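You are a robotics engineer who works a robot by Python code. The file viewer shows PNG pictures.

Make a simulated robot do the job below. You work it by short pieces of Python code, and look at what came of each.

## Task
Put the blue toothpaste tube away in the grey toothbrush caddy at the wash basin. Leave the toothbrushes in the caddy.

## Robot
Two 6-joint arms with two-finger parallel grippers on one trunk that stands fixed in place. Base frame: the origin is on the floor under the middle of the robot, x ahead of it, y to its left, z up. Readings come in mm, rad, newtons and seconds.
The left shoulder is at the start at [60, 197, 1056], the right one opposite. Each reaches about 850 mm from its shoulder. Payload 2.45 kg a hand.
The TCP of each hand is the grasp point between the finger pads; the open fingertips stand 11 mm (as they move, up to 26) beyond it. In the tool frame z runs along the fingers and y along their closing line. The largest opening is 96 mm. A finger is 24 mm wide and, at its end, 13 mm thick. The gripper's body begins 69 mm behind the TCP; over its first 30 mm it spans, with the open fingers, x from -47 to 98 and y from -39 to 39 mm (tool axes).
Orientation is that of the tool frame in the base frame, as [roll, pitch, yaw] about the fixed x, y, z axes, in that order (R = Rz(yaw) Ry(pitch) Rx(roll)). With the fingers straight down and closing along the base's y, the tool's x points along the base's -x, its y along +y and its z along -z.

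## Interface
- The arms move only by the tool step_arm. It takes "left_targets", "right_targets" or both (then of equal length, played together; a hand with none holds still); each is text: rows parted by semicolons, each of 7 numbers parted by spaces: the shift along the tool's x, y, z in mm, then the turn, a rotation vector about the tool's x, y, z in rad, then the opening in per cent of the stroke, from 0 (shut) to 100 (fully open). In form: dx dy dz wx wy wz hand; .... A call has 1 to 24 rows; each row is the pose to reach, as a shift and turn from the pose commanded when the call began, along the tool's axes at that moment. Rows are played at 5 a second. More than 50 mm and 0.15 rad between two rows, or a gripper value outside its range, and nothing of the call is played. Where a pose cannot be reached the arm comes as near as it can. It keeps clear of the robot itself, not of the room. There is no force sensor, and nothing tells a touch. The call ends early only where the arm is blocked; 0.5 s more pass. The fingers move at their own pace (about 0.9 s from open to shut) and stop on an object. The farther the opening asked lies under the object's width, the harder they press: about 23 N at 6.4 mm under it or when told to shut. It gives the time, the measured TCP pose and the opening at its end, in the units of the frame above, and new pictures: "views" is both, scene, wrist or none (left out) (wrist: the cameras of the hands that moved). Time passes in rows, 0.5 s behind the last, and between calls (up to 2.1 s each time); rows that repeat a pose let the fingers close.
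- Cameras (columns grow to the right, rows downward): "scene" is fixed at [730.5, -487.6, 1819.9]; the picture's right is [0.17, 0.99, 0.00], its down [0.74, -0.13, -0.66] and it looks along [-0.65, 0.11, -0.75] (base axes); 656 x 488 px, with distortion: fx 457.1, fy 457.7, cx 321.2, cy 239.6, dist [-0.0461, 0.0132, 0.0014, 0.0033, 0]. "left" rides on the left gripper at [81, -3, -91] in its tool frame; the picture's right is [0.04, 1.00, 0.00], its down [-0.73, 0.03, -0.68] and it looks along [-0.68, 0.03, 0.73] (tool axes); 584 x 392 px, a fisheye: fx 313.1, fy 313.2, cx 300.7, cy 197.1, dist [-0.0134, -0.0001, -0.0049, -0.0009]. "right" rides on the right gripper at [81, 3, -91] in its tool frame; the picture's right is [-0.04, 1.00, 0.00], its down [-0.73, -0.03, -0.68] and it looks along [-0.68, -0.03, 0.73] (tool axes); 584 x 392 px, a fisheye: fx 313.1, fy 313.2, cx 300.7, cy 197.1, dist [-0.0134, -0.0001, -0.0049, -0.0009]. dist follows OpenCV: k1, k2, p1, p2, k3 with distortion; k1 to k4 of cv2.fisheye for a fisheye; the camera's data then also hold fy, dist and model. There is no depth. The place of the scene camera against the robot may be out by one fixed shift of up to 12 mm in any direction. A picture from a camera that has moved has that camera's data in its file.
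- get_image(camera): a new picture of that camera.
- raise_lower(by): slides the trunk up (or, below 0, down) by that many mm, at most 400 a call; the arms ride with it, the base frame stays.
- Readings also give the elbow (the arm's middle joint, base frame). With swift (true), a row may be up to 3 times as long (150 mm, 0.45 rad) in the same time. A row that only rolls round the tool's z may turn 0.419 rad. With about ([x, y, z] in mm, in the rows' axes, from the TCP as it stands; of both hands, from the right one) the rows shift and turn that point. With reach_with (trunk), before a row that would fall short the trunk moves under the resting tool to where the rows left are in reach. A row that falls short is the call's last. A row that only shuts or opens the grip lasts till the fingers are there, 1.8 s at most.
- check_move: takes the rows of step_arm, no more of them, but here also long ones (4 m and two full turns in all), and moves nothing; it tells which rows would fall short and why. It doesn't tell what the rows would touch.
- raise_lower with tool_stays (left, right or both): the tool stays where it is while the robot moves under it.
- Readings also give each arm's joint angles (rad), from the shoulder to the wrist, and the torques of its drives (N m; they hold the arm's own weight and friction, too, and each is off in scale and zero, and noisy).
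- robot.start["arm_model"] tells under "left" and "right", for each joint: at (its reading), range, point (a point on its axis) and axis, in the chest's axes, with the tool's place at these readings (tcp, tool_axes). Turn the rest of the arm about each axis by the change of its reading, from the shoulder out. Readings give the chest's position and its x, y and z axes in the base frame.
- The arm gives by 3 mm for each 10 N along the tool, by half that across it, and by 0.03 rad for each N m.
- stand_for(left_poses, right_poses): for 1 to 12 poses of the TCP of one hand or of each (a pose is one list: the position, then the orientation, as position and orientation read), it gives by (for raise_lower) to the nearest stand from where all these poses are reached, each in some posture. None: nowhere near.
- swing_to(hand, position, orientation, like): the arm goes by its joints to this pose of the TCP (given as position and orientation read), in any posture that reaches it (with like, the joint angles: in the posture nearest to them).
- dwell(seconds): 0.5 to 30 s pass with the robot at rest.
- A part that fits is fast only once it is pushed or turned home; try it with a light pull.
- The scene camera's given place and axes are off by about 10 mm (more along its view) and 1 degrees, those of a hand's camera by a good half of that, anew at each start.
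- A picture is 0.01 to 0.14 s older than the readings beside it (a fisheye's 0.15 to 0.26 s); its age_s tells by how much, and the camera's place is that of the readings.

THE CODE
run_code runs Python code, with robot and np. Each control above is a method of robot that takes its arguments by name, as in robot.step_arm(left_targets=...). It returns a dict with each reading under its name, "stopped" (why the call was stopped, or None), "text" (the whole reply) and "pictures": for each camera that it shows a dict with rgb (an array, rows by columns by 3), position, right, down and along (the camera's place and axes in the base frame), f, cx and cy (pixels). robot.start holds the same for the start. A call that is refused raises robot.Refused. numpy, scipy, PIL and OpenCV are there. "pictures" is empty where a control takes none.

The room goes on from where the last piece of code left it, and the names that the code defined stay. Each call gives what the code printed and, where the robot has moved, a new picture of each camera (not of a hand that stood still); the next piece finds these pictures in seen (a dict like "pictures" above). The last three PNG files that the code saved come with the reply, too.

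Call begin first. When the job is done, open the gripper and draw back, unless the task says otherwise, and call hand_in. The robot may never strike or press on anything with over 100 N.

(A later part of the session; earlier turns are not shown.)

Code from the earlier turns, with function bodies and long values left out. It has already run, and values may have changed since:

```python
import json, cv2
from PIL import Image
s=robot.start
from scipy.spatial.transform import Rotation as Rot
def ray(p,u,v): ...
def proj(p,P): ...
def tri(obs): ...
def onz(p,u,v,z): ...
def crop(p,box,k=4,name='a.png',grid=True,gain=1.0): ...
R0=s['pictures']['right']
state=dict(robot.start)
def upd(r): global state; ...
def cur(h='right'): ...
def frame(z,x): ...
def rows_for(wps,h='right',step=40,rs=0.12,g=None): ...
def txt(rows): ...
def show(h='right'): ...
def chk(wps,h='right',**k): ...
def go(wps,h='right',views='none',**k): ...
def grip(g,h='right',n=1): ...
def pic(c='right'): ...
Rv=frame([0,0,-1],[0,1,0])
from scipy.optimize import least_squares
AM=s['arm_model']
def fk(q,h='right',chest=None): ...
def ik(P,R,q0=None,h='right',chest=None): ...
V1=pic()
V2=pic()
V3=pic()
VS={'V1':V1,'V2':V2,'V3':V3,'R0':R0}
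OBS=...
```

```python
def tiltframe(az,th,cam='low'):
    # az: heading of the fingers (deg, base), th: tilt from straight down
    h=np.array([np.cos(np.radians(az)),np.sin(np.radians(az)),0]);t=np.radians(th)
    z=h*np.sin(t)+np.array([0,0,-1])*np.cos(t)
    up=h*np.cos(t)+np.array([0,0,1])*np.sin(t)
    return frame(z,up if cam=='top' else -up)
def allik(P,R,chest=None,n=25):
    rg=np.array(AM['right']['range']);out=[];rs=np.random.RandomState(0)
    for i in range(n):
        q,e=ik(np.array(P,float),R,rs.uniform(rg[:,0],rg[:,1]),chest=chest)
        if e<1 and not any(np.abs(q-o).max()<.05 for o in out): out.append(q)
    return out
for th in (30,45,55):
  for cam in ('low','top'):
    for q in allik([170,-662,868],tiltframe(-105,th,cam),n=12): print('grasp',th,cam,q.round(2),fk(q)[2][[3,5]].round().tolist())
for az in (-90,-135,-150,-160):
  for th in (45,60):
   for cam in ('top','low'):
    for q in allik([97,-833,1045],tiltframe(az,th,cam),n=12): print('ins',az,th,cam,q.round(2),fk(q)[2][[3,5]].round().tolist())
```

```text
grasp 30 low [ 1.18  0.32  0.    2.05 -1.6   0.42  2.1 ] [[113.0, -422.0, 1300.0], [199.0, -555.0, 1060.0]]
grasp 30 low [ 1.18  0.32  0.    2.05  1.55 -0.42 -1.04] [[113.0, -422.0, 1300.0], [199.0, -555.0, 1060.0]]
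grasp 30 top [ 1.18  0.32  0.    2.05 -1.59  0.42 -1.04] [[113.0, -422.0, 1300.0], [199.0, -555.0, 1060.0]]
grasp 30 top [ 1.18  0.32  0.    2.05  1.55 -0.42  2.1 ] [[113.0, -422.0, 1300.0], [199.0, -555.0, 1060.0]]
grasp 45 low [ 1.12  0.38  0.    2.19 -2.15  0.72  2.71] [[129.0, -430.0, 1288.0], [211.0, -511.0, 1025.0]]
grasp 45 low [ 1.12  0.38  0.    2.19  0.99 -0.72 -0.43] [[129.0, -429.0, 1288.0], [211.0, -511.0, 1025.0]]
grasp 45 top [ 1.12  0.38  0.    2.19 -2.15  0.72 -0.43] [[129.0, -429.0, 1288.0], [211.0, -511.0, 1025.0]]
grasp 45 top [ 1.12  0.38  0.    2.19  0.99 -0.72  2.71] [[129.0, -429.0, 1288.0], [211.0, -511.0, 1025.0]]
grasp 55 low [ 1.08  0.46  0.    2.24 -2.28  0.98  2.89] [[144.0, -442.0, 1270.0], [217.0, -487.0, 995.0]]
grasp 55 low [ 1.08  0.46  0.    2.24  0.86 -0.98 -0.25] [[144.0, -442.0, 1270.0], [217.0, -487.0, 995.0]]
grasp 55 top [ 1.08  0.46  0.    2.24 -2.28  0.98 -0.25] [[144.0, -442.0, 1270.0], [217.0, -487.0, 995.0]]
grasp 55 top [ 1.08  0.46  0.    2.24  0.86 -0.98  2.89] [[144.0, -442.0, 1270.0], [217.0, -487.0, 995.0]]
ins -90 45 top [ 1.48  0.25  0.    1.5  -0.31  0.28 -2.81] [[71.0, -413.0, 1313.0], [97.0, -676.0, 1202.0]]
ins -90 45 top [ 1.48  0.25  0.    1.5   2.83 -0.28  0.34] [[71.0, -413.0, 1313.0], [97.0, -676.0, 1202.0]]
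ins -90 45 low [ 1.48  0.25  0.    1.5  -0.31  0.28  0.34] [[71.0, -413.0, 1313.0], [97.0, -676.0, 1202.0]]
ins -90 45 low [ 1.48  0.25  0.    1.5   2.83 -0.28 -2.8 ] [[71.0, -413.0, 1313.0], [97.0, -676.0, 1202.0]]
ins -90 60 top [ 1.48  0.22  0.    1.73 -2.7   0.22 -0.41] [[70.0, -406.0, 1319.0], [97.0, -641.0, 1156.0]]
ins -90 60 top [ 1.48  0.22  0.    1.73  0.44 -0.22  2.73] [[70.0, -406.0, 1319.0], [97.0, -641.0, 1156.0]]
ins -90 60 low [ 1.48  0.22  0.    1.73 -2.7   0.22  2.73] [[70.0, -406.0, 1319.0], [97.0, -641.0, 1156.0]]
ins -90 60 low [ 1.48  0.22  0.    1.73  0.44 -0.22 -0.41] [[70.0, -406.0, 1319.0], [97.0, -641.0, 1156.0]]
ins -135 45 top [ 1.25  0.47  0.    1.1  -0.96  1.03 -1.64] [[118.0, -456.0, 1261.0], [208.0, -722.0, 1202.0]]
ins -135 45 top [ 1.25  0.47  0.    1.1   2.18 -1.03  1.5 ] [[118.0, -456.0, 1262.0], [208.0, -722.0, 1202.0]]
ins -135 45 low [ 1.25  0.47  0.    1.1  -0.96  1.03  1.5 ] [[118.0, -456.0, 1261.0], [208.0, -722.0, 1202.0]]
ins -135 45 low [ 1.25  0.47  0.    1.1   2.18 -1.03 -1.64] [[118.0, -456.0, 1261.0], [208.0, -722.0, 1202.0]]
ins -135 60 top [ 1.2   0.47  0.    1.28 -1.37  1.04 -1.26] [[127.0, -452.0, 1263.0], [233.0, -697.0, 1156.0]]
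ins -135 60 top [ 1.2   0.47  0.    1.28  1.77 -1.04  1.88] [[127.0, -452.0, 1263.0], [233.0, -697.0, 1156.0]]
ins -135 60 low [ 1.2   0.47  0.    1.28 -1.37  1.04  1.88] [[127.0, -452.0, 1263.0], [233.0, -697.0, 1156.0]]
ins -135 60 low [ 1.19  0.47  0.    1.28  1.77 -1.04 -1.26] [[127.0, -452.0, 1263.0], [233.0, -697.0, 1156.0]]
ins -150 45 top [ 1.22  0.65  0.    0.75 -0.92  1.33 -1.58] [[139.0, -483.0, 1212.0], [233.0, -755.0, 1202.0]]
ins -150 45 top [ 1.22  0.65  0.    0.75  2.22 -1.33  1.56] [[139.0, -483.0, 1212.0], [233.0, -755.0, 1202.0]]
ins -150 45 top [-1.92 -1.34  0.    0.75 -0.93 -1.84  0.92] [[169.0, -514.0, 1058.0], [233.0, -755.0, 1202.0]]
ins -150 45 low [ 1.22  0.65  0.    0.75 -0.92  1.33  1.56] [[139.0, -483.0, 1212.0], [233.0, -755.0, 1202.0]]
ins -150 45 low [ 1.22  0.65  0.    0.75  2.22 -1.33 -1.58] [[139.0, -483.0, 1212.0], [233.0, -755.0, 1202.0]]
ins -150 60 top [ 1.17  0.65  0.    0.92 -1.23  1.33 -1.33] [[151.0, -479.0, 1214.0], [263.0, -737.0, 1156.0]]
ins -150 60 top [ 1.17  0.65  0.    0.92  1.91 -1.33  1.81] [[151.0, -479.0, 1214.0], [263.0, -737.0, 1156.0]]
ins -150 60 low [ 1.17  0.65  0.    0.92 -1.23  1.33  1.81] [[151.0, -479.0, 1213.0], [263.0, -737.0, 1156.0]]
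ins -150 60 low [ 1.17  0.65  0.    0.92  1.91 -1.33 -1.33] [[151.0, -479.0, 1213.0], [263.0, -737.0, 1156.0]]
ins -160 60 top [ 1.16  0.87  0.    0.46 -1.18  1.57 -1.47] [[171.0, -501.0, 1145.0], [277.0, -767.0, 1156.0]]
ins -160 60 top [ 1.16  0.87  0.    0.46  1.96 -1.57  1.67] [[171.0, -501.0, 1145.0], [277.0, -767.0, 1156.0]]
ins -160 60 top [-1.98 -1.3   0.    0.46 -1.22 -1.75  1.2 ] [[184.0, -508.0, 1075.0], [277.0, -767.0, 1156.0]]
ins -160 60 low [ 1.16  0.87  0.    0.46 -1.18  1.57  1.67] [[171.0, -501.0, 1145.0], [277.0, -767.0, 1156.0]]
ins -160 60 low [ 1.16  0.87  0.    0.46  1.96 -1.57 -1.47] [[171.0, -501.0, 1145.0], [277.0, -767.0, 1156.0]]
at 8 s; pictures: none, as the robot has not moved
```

```python
def trace(wps,h='right',**k):
    P0,R0_=cur(h);q=np.array(state[h+'_joint angles'])
    for r in rows_for(wps,h,**k):
        P=P0+R0_@np.array(r[:3]);R=R0_@Rot.from_rotvec(r[3:6]).as_matrix()
        q,e=ik(P,R,q,h);pts=fk(q,h)[2]
        print(P.round(),q.round(2),round(e,1),'elb',pts[3].round(),'wr',pts[5].round(),'cam',(P+R@[81,3,-91]).round())
r=go([([150,-600,1190],Rv)])
Rt=tiltframe(-135,45,'top')
w=[([140,-690,1180],Rt)]
trace(w);chk(w)
```

```text
t 9.3 stop None P [ 150.8 -602.6 1187.7] x [-0.     1.    -0.002] z [ 0.002 -0.002 -1.   ] w 96.2
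  q [1.237, -0.047, 0.0, 1.251, -0.112, 1.602, 0.307] tq [-0.12, -10.1, 0.09, -5.78, 0.04, -0.06, -0.08] elb [66.5, -330.5, 1365.8] chest [0.9, 1.7, 1054.5]
[ 150. -607. 1187.] [ 1.22 -0.    0.    1.2  -0.16  1.65  0.22] 0.0 elb [  72. -340. 1360.] wr [ 160. -610. 1409.] cam [ 149. -527. 1280.]
[ 150. -611. 1187.] [ 1.19  0.03  0.    1.15 -0.2   1.69  0.13] 0.0 elb [  77. -349. 1355.] wr [ 169. -616. 1408.] cam [ 144. -533. 1281.]
[ 149. -615. 1187.] [ 1.17  0.06  0.    1.11 -0.25  1.72  0.04] 0.0 elb [  82. -357. 1351.] wr [ 179. -622. 1406.] cam [ 140. -540. 1282.]
[ 149. -619. 1186.] [ 1.15  0.09  0.    1.08 -0.3   1.75 -0.05] 0.0 elb [  87. -364. 1346.] wr [ 189. -626. 1404.] cam [ 136. -547. 1284.]
[ 148. -623. 1186.] [ 1.13  0.11  0.    1.06 -0.35  1.77 -0.15] 0.0 elb [  92. -369. 1343.] wr [ 199. -630. 1402.] cam [ 132. -555. 1285.]
[ 148. -628. 1186.] [ 1.1   0.13  0.    1.04 -0.4   1.79 -0.24] 0.0 elb [  96. -374. 1339.] wr [ 208. -632. 1399.] cam [ 129. -562. 1287.]
[ 147. -632. 1185.] [ 1.08  0.15  0.    1.03 -0.46  1.79 -0.34] 0.0 elb [ 100. -377. 1337.] wr [ 217. -633. 1395.] cam [ 126. -571. 1288.]
[ 147. -636. 1185.] [ 1.06  0.16  0.    1.02 -0.51  1.79 -0.43] 0.0 elb [ 103. -379. 1335.] wr [ 226. -633. 1392.] cam [ 124. -579. 1290.]
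[ 146. -640. 1184.] [ 1.04  0.17  0.    1.03 -0.56  1.79 -0.53] 0.0 elb [ 106. -380. 1334.] wr [ 233. -632. 1388.] cam [ 122. -587. 1292.]
[ 146. -644. 1184.] [ 1.02  0.17  0.    1.04 -0.61  1.78 -0.62] 0.0 elb [ 108. -380. 1333.] wr [ 241. -630. 1384.] cam [ 121. -596. 1293.]
[ 145. -648. 1184.] [ 1.01  0.17  0.    1.06 -0.65  1.76 -0.71] 0.0 elb [ 110. -380. 1334.] wr [ 247. -628. 1379.] cam [ 121. -605. 1295.]
[ 145. -653. 1183.] [ 0.99  0.17  0.    1.09 -0.7   1.73 -0.79] 0.0 elb [ 110. -378. 1335.] wr [ 252. -624. 1375.] cam [ 121. -614. 1296.]
[ 144. -657. 1183.] [ 0.98  0.16  0.    1.12 -0.74  1.7  -0.88] 0.0 elb [ 110. -376. 1336.] wr [ 257. -620. 1370.] cam [ 121. -622. 1298.]
[ 144. -661. 1183.] [ 0.97  0.15  0.    1.15 -0.78  1.67 -0.96] 0.0 elb [ 109. -373. 1338.] wr [ 260. -616. 1366.] cam [ 122. -631. 1299.]
[ 143. -665. 1182.] [ 0.96  0.14  0.    1.19 -0.82  1.63 -1.04] 0.0 elb [ 107. -370. 1340.] wr [ 262. -611. 1361.] cam [ 124. -639. 1300.]
[ 143. -669. 1182.] [ 0.95  0.12  0.    1.24 -0.86  1.59 -1.13] 0.0 elb [ 105. -366. 1343.] wr [ 263. -606. 1356.] cam [ 126. -647. 1301.]
[ 142. -673. 1181.] [ 0.94  0.11  0.    1.28 -0.89  1.54 -1.21] 0.0 elb [ 102. -362. 1346.] wr [ 263. -600. 1352.] cam [ 129. -655. 1301.]
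[ 142. -678. 1181.] [ 0.94  0.09  0.    1.32 -0.93  1.49 -1.29] 0.0 elb [  99. -358. 1348.] wr [ 262. -595. 1348.] cam [ 132. -663. 1302.]
[ 141. -682. 1181.] [ 0.94  0.07  0.    1.37 -0.96  1.44 -1.37] 0.0 elb [  95. -353. 1351.] wr [ 259. -589. 1344.] cam [ 135. -670. 1302.]
[ 141. -686. 1180.] [ 0.94  0.05  0.    1.41 -0.99  1.39 -1.45] 0.0 elb [  91. -349. 1354.] wr [ 256. -584. 1340.] cam [ 139. -677. 1302.]
[ 140. -690. 1180.] [ 0.95  0.03  0.    1.45 -1.01  1.33 -1.54] 0.0 elb [  87. -344. 1357.] wr [ 251. -579. 1337.] cam [ 143. -683. 1302.]
every row is in reach
at 9 s; pictures: scene, right
```

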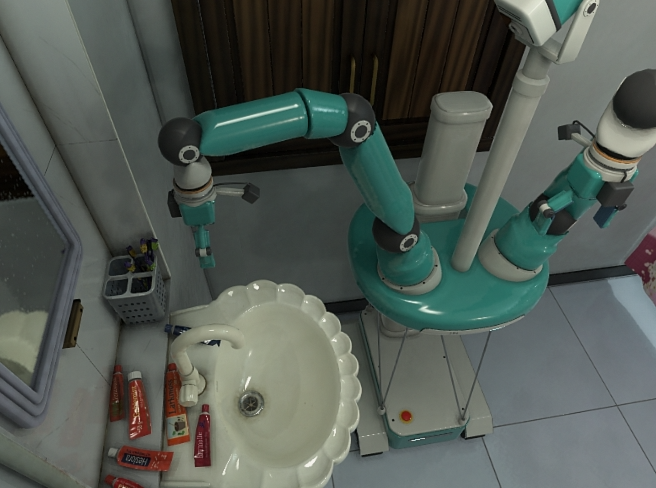

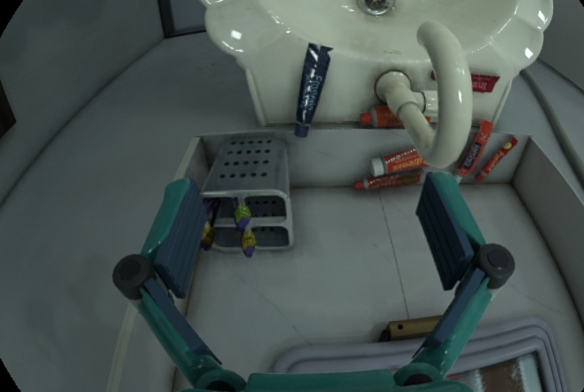

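```python
V4=seen['right']
r=go([([140,-690,1180],Rt)]); upd(robot.dwell(seconds=0.5)); V5=pic()
crop(V5,(140,40,460,340),4,'a.png',gain=1.4)
```

```text
t 13.8 stop None P [ 139.9 -688.1 1180.5] x [-0.497 -0.498  0.71 ] z [-0.504 -0.501 -0.704] w 96.2
  q [0.935, 0.019, 0.0, 1.461, -1.018, 1.34, -1.531] tq [-1.56, -11.1, 0.24, -6.04, -0.64, -0.03, -0.07] elb [85.0, -342.1, 1358.1] chest [0.9, 1.7, 1054.5]
at 14 s; pictures: scene, right, a.png
```

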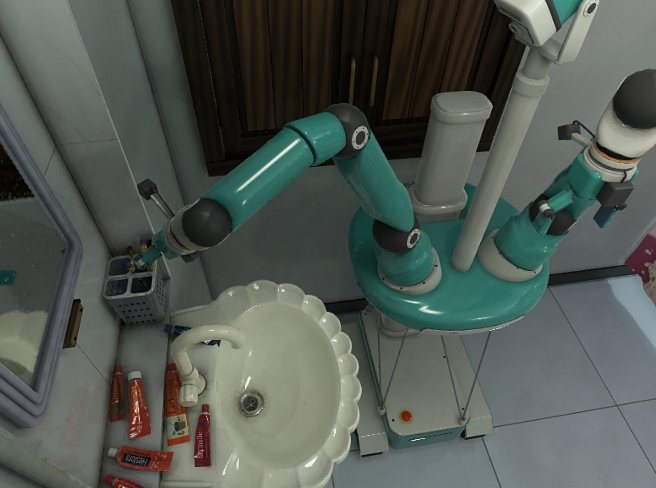

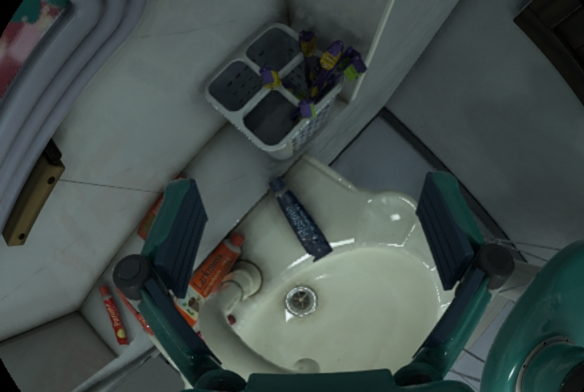

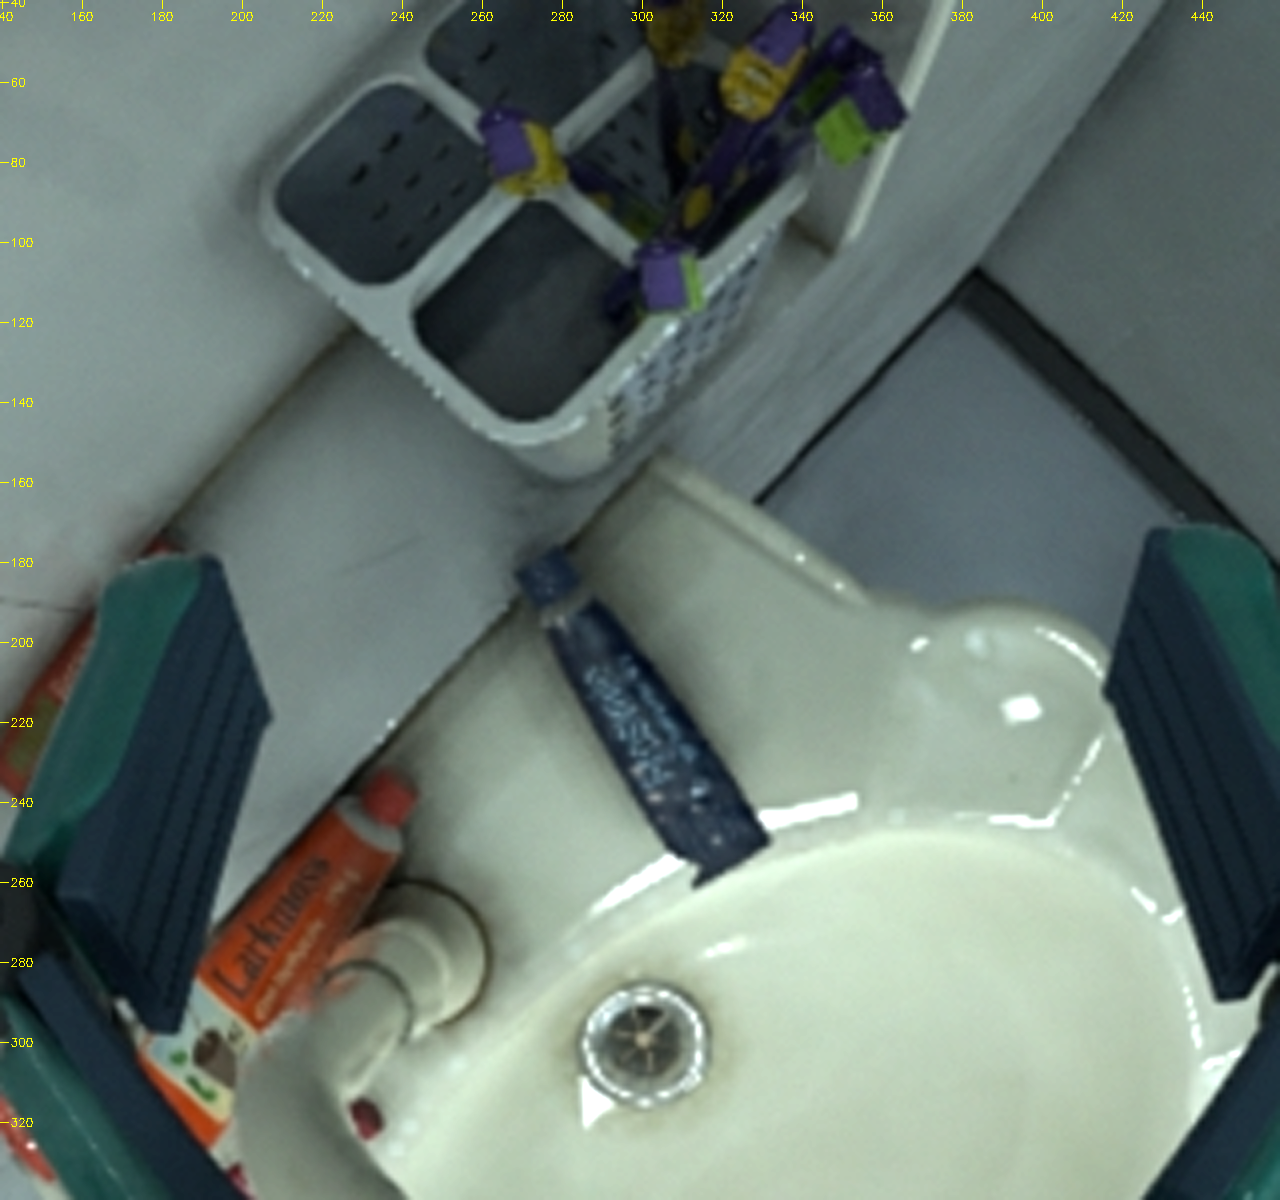

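```python
Rt2=tiltframe(-145,48,'top')
r=go([([110,-775,1135],Rt2)],g=65); upd(robot.dwell(seconds=0.5)); V6=pic()
crop(V6,(200,60,420,260),5,'a.png',gain=2.0)
```

```text
t 15.6 stop None P [ 109.1 -775.4 1134.4] x [-0.553 -0.384  0.739] z [-0.604 -0.427 -0.673] w 62.0
  q [1.119, 0.326, 0.0, 1.103, -1.002, 1.335, -1.543] tq [-1.21, -14.28, 0.15, -6.02, -0.67, -0.08, -0.1] elb [121.9, -420.0, 1300.8] chest [0.7, 1.8, 1054.5]
at 16 s; pictures: scene, right, a.png
```

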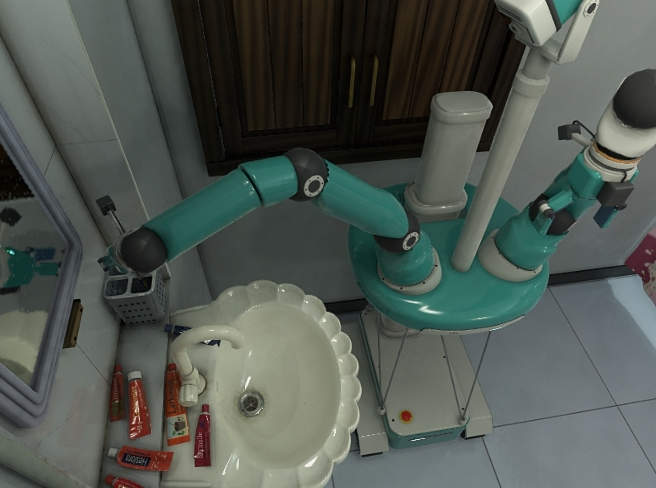

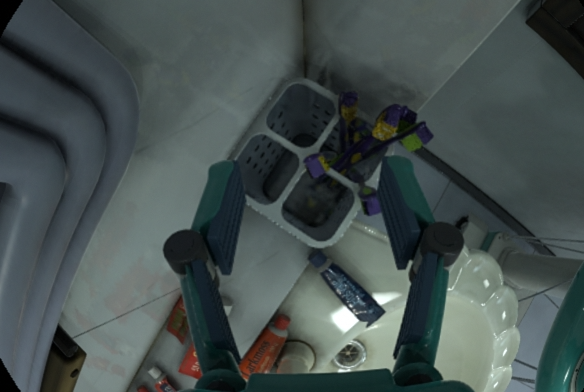

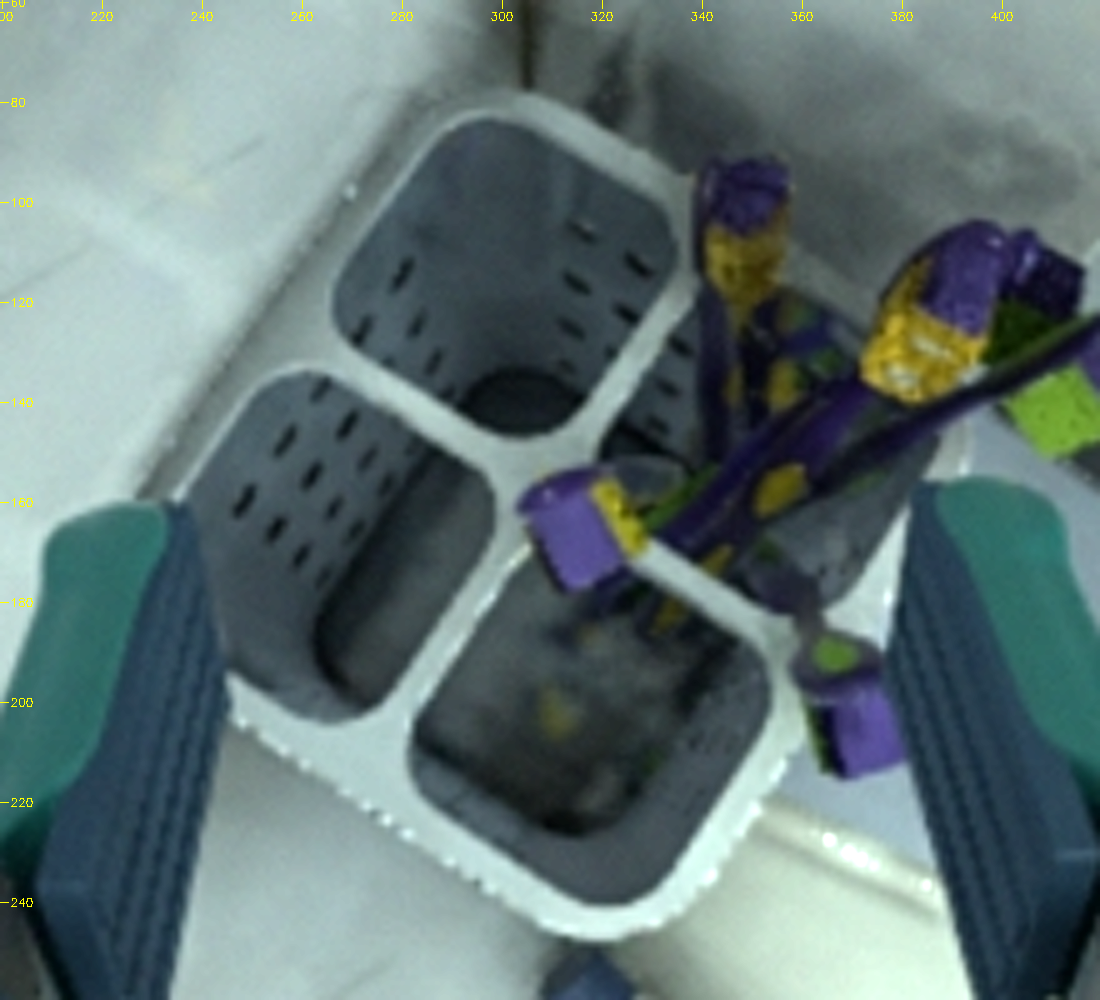

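```python
crop(V6,(230,220,410,392),6,'a.png',gain=1.3)
crop(V4,(180,30,420,270),5,'b.png',gain=1.5)
crop(V5,(190,10,380,170),6,'c.png',gain=1.8)
```

```text
at 16 s; pictures: a.png, b.png, c.png
```

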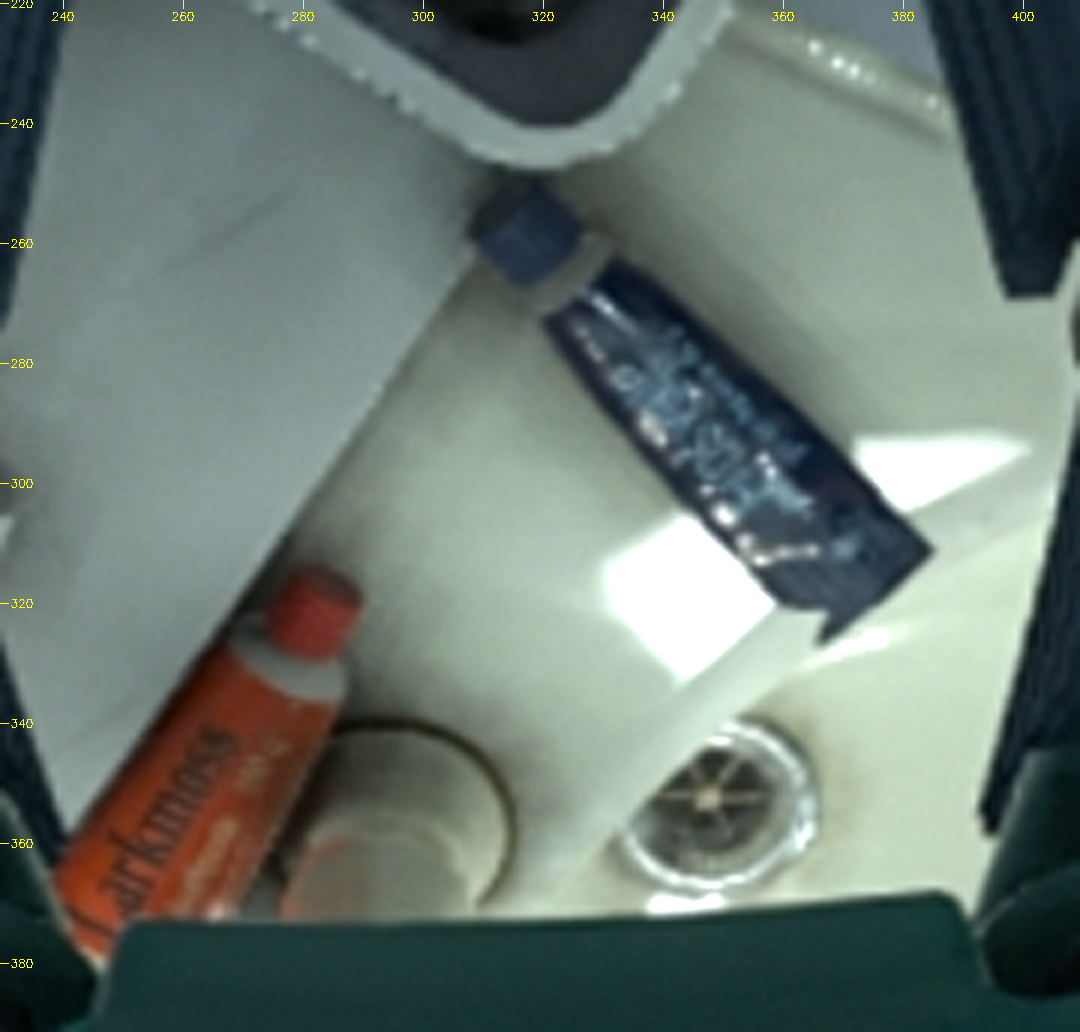

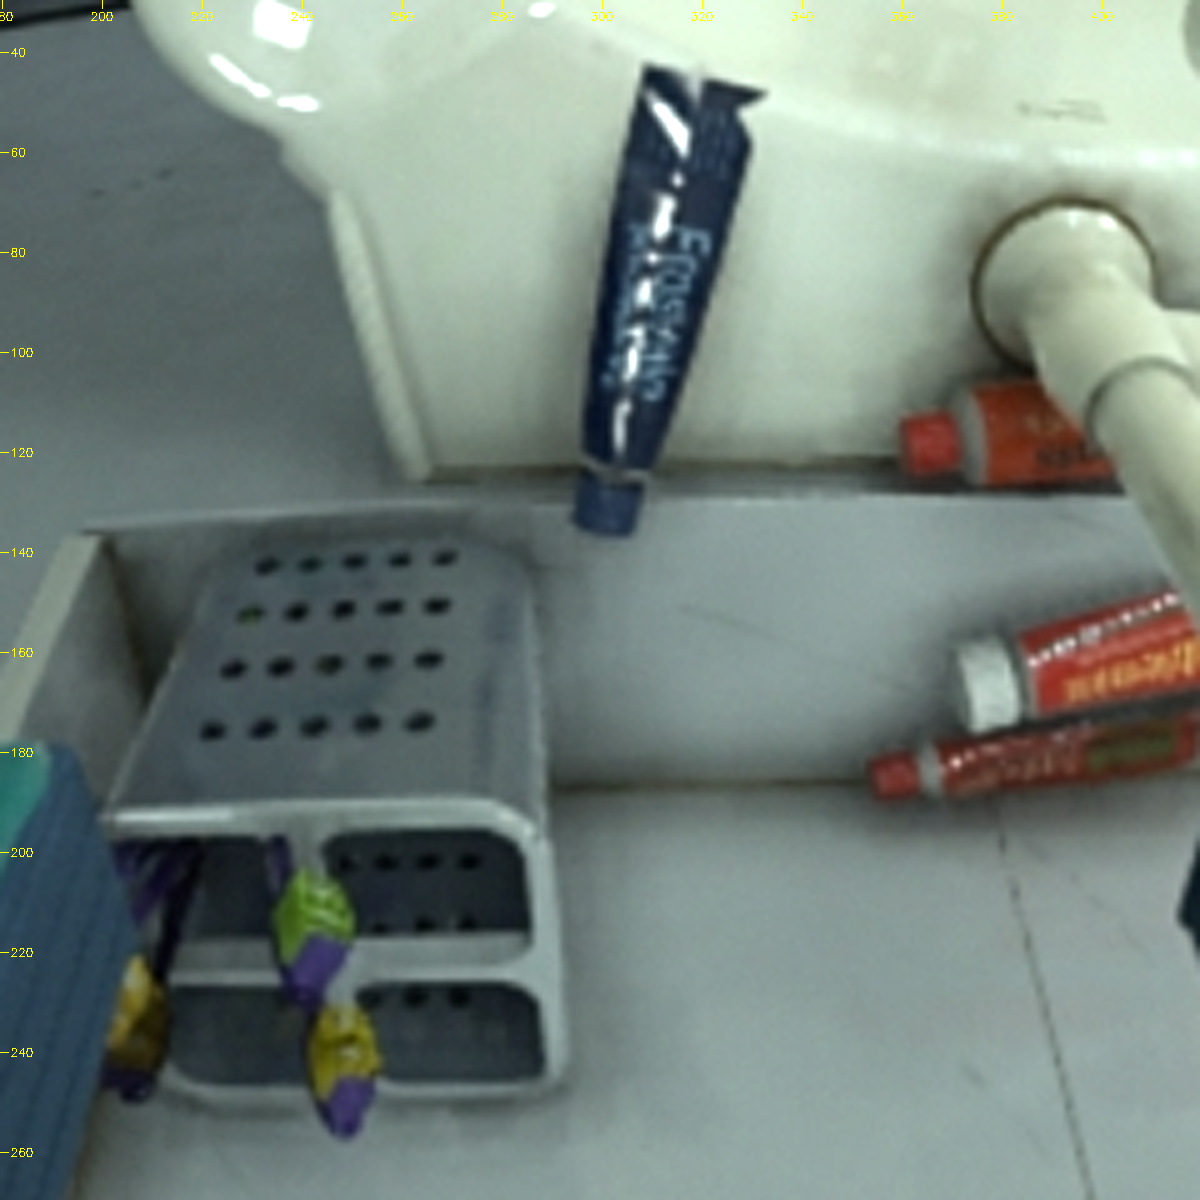

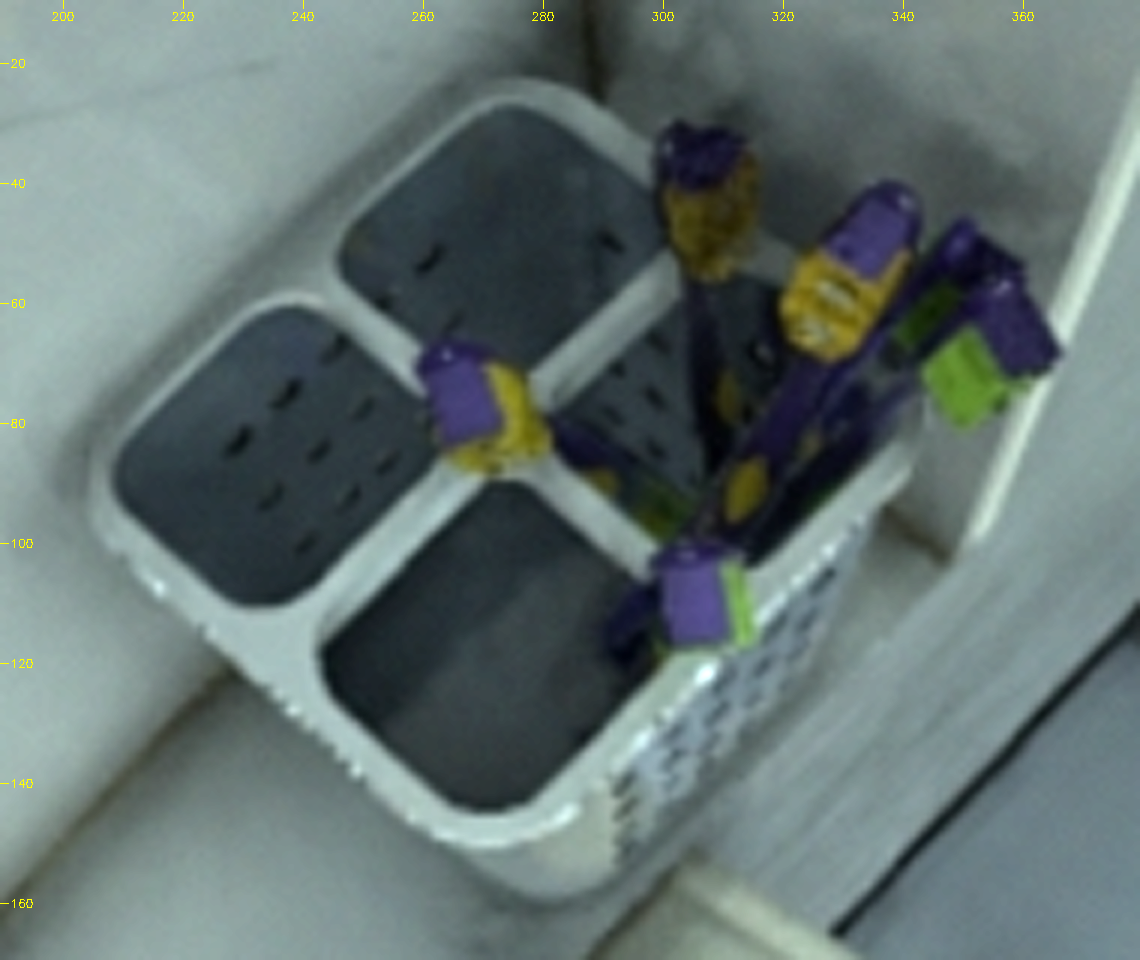

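```python
VS.update(V4=V4,V5=V5,V6=V6)
add={
'tailA':[('V4',308.2,42.3),('V5',332,250),('V6',385.2,311.2)],
'tailB':[('V4',333,48),('V5',313,260.7),('V6',365.7,327)],
'hTR':[('V4',263.4,173.8)],'hTL':[('V4',222,175.8)],'hBR':[('V4',268.5,141.1)],'hBL':[('V4',233,142.8)],
'basincorner':[('V4',263.5,125.3),('V5',303,153.5)],
'recesscorner':[('V4',200,137),('V5',347.5,103)],
'orangecap':[('V4',365.5,118),('V5',236.8,238.5),('V6',282,321.5)],
'redcap':[('V4',358.5,185)],'whitecap':[('V4',377,166.5)],
'drain':[('V5',300.3,299.3),('V6',347.5,352.7)],
}
for k,v in add.items(): OBS[k]+=v
for k in ('neck','cross','greenbrush','yellowbrush'): OBS.pop(k)
OBS['bluecap']=[('V1',308,181),('V2',362.3,117),('V3',301.3,206),('V4',301,130.7),('V5',276.5,183.7),('V6',317.3,258)]
def corr(p,c):
    Rc=np.column_stack([p['right'],p['down'],p['along']]);u,_,vt=np.linalg.svd(Rc);Rc=u@vt
    R2=Rc@Rot.from_rotvec(c[3:6]).as_matrix()
    q=dict(p);q['position']=p['position']+Rc@c[:3];q['right'],q['down'],q['along']=R2.T
    return q
def ba(perview=True):
    names=list(OBS);vn=list(VS)
    X0=np.concatenate([tri([(VS[n],u,v) for n,u,v in OBS[k]])[0] for k in names])
    def f(x):
        c=x[:6];pv=x[6:6+6*len(vn)].reshape(-1,6);X=x[6+6*len(vn):].reshape(-1,3)
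        cs={n:corr(VS[n],c+pv[i]) for i,n in enumerate(vn)};res=[]
        for k,P in zip(names,X):
            for n,u,v in OBS[k]: res+=list((proj(cs[n],P)-[u,v])/0.6)
        res+=list(c[:3]/4)+list(c[3:]/0.008)
        res+=list((pv[:,:3]/0.5).ravel())+list((pv[:,3:]/0.002).ravel())
        return np.array(res)
    o=least_squares(f,np.r_[np.zeros(6+6*len(vn)),X0],loss='soft_l1',x_scale='jac')
    c=o.x[:6];pv=o.x[6:6+6*len(vn)].reshape(-1,6);X=o.x[6+6*len(vn):].reshape(-1,3)
    cs={n:corr(VS[n],c+pv[i]) for i,n in enumerate(vn)}
    cov=np.linalg.inv(o.jac.T@o.jac)
    print('c',c.round(4),'sd',np.sqrt(np.diag(cov))[:6].round(4));print(pv.round(4))
    for k,P in zip(names,X): print(k,P.round(1),[round(float(np.linalg.norm(proj(cs[n],P)-[u,v])),1) for n,u,v in OBS[k]])
    return c,cs,dict(zip(names,X))
C,CS,PT=ba()
```

```text
c [-4.3311e+00 -7.6629e+00 -3.2696e+00 -2.8000e-03  4.7000e-03  1.1000e-03] sd [1.5813e+00 2.1428e+00 3.5987e+00 3.2000e-03 4.2000e-03 2.9000e-03]
[[ 2.213e-01  1.396e-01 -1.275e-01 -1.000e-03  3.100e-03  1.000e-03]
 [ 8.400e-02 -1.002e-01  7.520e-02  7.000e-04  6.000e-04 -5.000e-04]
 [-4.208e-01 -1.431e-01 -1.390e-02  4.000e-04 -2.500e-03 -4.000e-04]
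 [-2.510e-02 -1.900e-03 -2.570e-02  4.000e-04 -1.000e-04 -4.000e-04]
 [ 3.250e-02  2.410e-02  1.382e-01 -3.000e-04 -1.000e-04  2.000e-04]
 [-1.210e-02  7.910e-02 -8.220e-02 -7.000e-04 -2.000e-04  1.000e-04]
 [-4.500e-03 -5.480e-02 -3.000e-03  3.000e-04 -1.000e-04  1.000e-04]]
tailA [ 158.4 -622.9  857.4] [0.1, 0.3, 0.1, 0.4, 0.4, 0.1]
tailB [ 190.4 -632.1  855.9] [0.3, 0.1, 0.2, 0.5, 0.8, 0.1]
hTR [  96.8 -752.1  974.1] [0.3, 0.2, 0.2, 0.1]
hTL [  44.3 -752.   974.4] [0.3, 0.1, 0.3, 0.4]
hBR [  97.  -755.2  894.5] [0.2, 0.4, 0.1, 0.3]
hBL [  44.  -755.9  893.4] [0.3, 0.0, 0.1, 0.1]
basincorner [  86.2 -748.4  860.6] [0.4, 0.4, 0.1, 0.5, 0.1]
recesscorner [ -10.3 -750.5  878.6] [0.5, 1.2, 0.2, 0.3]
orangecap [ 238.3 -732.8  874.5] [0.1, 0.3, 0.0, 0.3, 0.2, 0.2, 0.3]
redcap [ 234.3 -848.6  890. ] [0.6, 0.2, 0.2, 0.1, 0.1]
whitecap [ 259.3 -805.3  897. ] [0.5, 0.6, 0.3, 0.4, 0.2]
drain [ 279.7 -577.9  705.6] [0.5, 0.3, 0.3, 0.2, 0.0]
bluecap [ 143.6 -742.4  891.5] [0.3, 0.7, 0.4, 0.2, 0.1, 0.2]
at 16 s; pictures: none, as the robot has not moved
```

```python
def toolcam(c):
    p=dict(V1);p['position']=np.array([81,3,-91.]);
    P,R=np.array([141,-501.2,1200.2]),None
    # nominal axes from start picture
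    Rs=Rot.from_euler('xyz',s['right_orientation']).as_matrix()
    p['position']=Rs.T@(R0['position']-np.array(s['right_position']))
    for k in ('right','down','along'): p[k]=Rs.T@R0[k]
    return corr(p,c)
for c in (np.zeros(6),C):
    tc=toolcam(c);print(tc['position'].round(1))
    print([proj(tc,[x,y,11]).round(1).tolist() for y in (-48,48) for x in (12,-12)])
crop(V5,(110,160,230,310),6,'a.png',gain=1.8);crop(V5,(400,160,520,310),6,'b.png',gain=1.8)
c6,c5,c4,c2=CS['V6'],CS['V5'],CS['V4'],CS['V2']
print('yellow top',tri([(c6,313,165),(c5,266,75),(c4,249,253),(c2,327.5,235)]))
print('green top',tri([(c6,372,205),(c5,305,109),(c4,241,226),(c2,330,203)]))
print('BR cell corner',tri([(c6,318.5,240.5),(c5,271,144.5),(c4,283,198),(c2,358.5,179)]))
print('back cell front corner',tri([(c6,267,204),(c5,233,110.5),(c4,286,228),(c2,354.5,211.5)]))
```

```text
[ 79.1   3.  -89.1]
[[181.5, 154.9], [195.6, 198.1], [419.0, 147.5], [408.5, 192.1]]
[ 87.1  -1.  -86.3]
[[191.9, 173.3], [205.3, 213.9], [424.7, 166.6], [413.3, 208.0]]
yellow top (array([  82.5, -790.5, 1065.3]), [0.8, 1.0, 0.5, 1.3])
green top (array([  82.8, -745.5, 1063.6]), [1.1, 0.6, 1.5, 0.8])
BR cell corner (array([ 120.8, -758.4, 1010.9]), [1.7, 2.4, 1.2, 0.6])
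back cell front corner (array([ 120.3, -809.4, 1012.8]), [0.4, 0.8, 1.6, 1.0])
at 16 s; pictures: a.png, b.png
```

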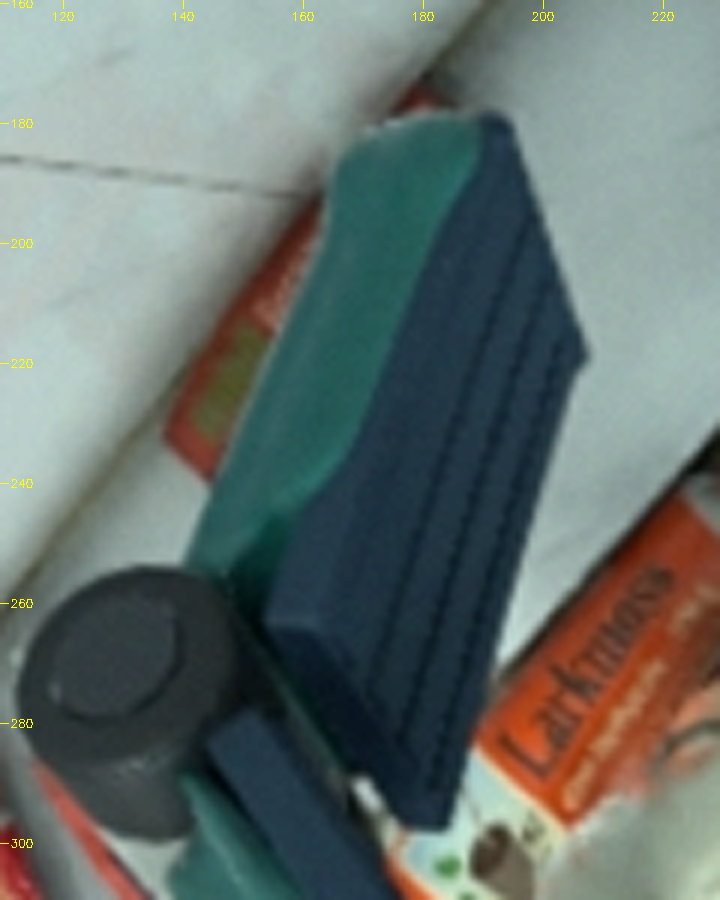

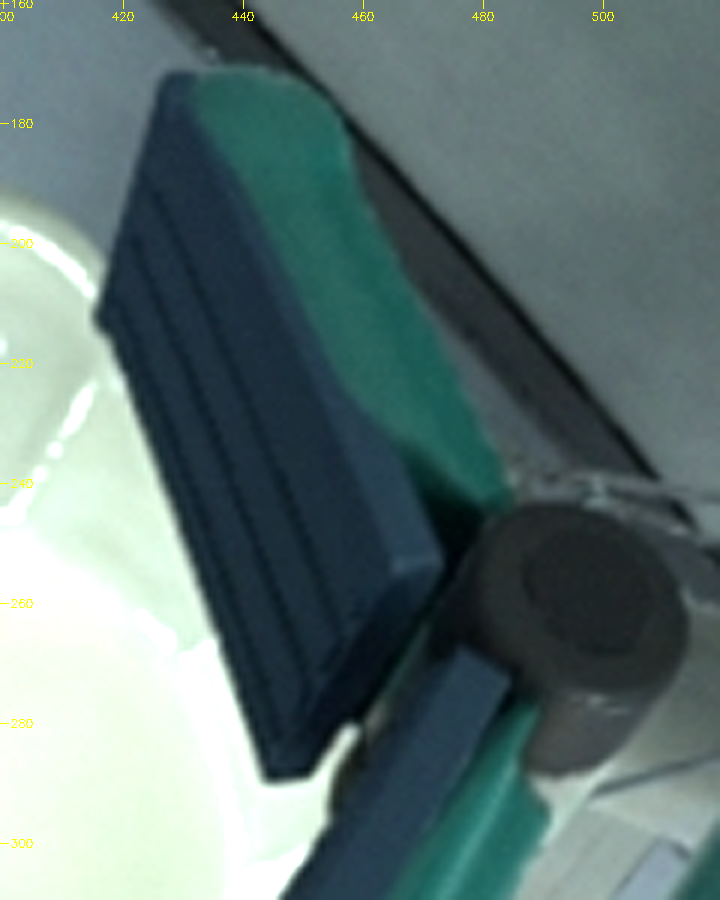

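```python
FT=[([12,-48,11],(194.5,178.5)),([-12,-48,11],(207.5,219)),([12,48,11],(426.5,172)),([-12,48,11],(415.5,212.5))]
def ba2():
    names=list(OBS);vn=list(VS)
    X0=np.concatenate([tri([(VS[n],u,v) for n,u,v in OBS[k]])[0] for k in names])
    def f(x):
        c=x[:6];pv=x[6:6+6*len(vn)].reshape(-1,6);X=x[6+6*len(vn):].reshape(-1,3)
        cs={n:corr(VS[n],c+pv[i]) for i,n in enumerate(vn)};res=[]
        for k,P in zip(names,X):
            for n,u,v in OBS[k]: res+=list((proj(cs[n],P)-[u,v])/0.6)
        tc=toolcam(c)
        for P,uv in FT: res+=list((proj(tc,P)-uv)/2.5)
        res+=list(c[:3]/6)+list(c[3:]/0.008)
        res+=list((pv[:,:3]/0.5).ravel())+list((pv[:,3:]/0.002).ravel())
        return np.array(res)
    o=least_squares(f,np.r_[np.zeros(6+6*len(vn)),X0],x_scale='jac')
    c=o.x[:6];pv=o.x[6:6+6*len(vn)].reshape(-1,6);X=o.x[6+6*len(vn):].reshape(-1,3)
    cs={n:corr(VS[n],c+pv[i]) for i,n in enumerate(vn)}
    print('c',c.round(4),[ (proj(toolcam(c),P)-uv).round(1).tolist() for P,uv in FT])
    for k,P in zip(names,X): print(k,P.round(1),[round(float(np.linalg.norm(proj(cs[n],P)-[u,v])),1) for n,u,v in OBS[k]])
    return c,cs,dict(zip(names,X))
C,CS,PT=ba2()
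def projv(p,Ps):
    q=Ps-p['position'];c=np.stack([q@p['right'],q@p['down'],q@p['along']],-1);k=p['dist']
    r=np.hypot(c[...,0],c[...,1]);t=np.arctan2(r,c[...,2]);td=t*(1+k[0]*t**2+k[1]*t**4+k[2]*t**6+k[3]*t**8)
    return (p['cx']+p['f']*td*c[...,0]/r).astype(np.float32),(p['cy']+p['fy']*td*c[...,1]/r).astype(np.float32)
def ortho(p,x0,x1,y0,y1,z,k=4,gain=1.6):
    xs=np.arange(x0,x1,1/k);ys=np.arange(y1,y0,-1/k);X,Y=np.meshgrid(xs,ys)
    Z=z(X,Y) if callable(z) else np.full_like(X,z)
    u,v=projv(p,np.stack([X,Y,Z],-1));im=cv2.remap(p['rgb'],u,v,cv2.INTER_CUBIC)
    im=np.clip(im*float(gain),0,255).astype(np.uint8)
    for x in range(int(np.ceil(x0/10)*10),int(x1),10):
        cv2.line(im,(int((x-x0)*k),0),(int((x-x0)*k),6),(255,255,0),1)
        if x%20==0: cv2.putText(im,str(x),(int((x-x0)*k)-10,18),0,.38,(255,255,0),1)
        for y in range(int(np.ceil(y0/10)*10),int(y1),10): cv2.circle(im,(int((x-x0)*k),int((y1-y)*k)),1,(255,0,0),-1)
    for y in range(int(np.ceil(y0/20)*20),int(y1),20): cv2.putText(im,str(y),(2,int((y1-y)*k)+4),0,.38,(255,255,0),1)
    return im
ims=[ortho(CS[n],0,150,-880,-730,1012) for n in ('V6','V5','V4','V2')]
Image.fromarray(np.vstack([np.hstack(ims[:2]),np.hstack(ims[2:])])).save('a.png')
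zt=lambda X,Y:857+(-627-Y)*(34.5/115)
ims=[ortho(CS[n],115,215,-770,-610,zt) for n in ('V6','V5','V3')]
Image.fromarray(np.hstack(ims)).save('b.png')
```

```text
c [-5.5615e+00 -9.9905e+00 -3.0699e+00 -5.6000e-03  6.6000e-03  1.4000e-03] [[-0.7, -0.5], [-0.3, -0.8], [0.6, -0.6], [-0.3, -0.4]]
tailA [ 158.  -622.9  854.7] [0.1, 0.3, 0.2, 0.5, 0.5, 0.1]
tailB [ 190.2 -632.2  853.2] [0.3, 0.1, 0.3, 0.4, 0.8, 0.2]
hTR [  96.1 -751.9  972.5] [0.3, 0.2, 0.2, 0.1]
hTL [  43.5 -751.9  972.8] [0.3, 0.1, 0.2, 0.3]
hBR [  96.4 -755.4  892.6] [0.2, 0.4, 0.2, 0.3]
hBL [  43.3 -756.1  891.4] [0.3, 0.0, 0.1, 0.1]
basincorner [  85.6 -749.1  857.9] [0.3, 0.4, 0.2, 0.5, 0.2]
recesscorner [ -11.9 -751.7  875.1] [0.7, 0.9, 0.2, 0.3]
orangecap [ 238.4 -733.6  871.8] [0.2, 0.2, 0.1, 0.2, 0.3, 0.3, 0.2]
redcap [ 234.1 -848.7  888.7] [0.6, 0.3, 0.3, 0.2, 0.2]
whitecap [ 259.3 -805.1  895.7] [0.4, 0.5, 0.3, 0.4, 0.3]
drain [ 279.6 -577.7  704.2] [0.6, 0.2, 0.4, 0.2, 0.1]
bluecap [ 143.1 -743.3  888.6] [0.3, 0.7, 0.5, 0.3, 0.0, 0.2]
at 16 s; pictures: a.png, b.png
```

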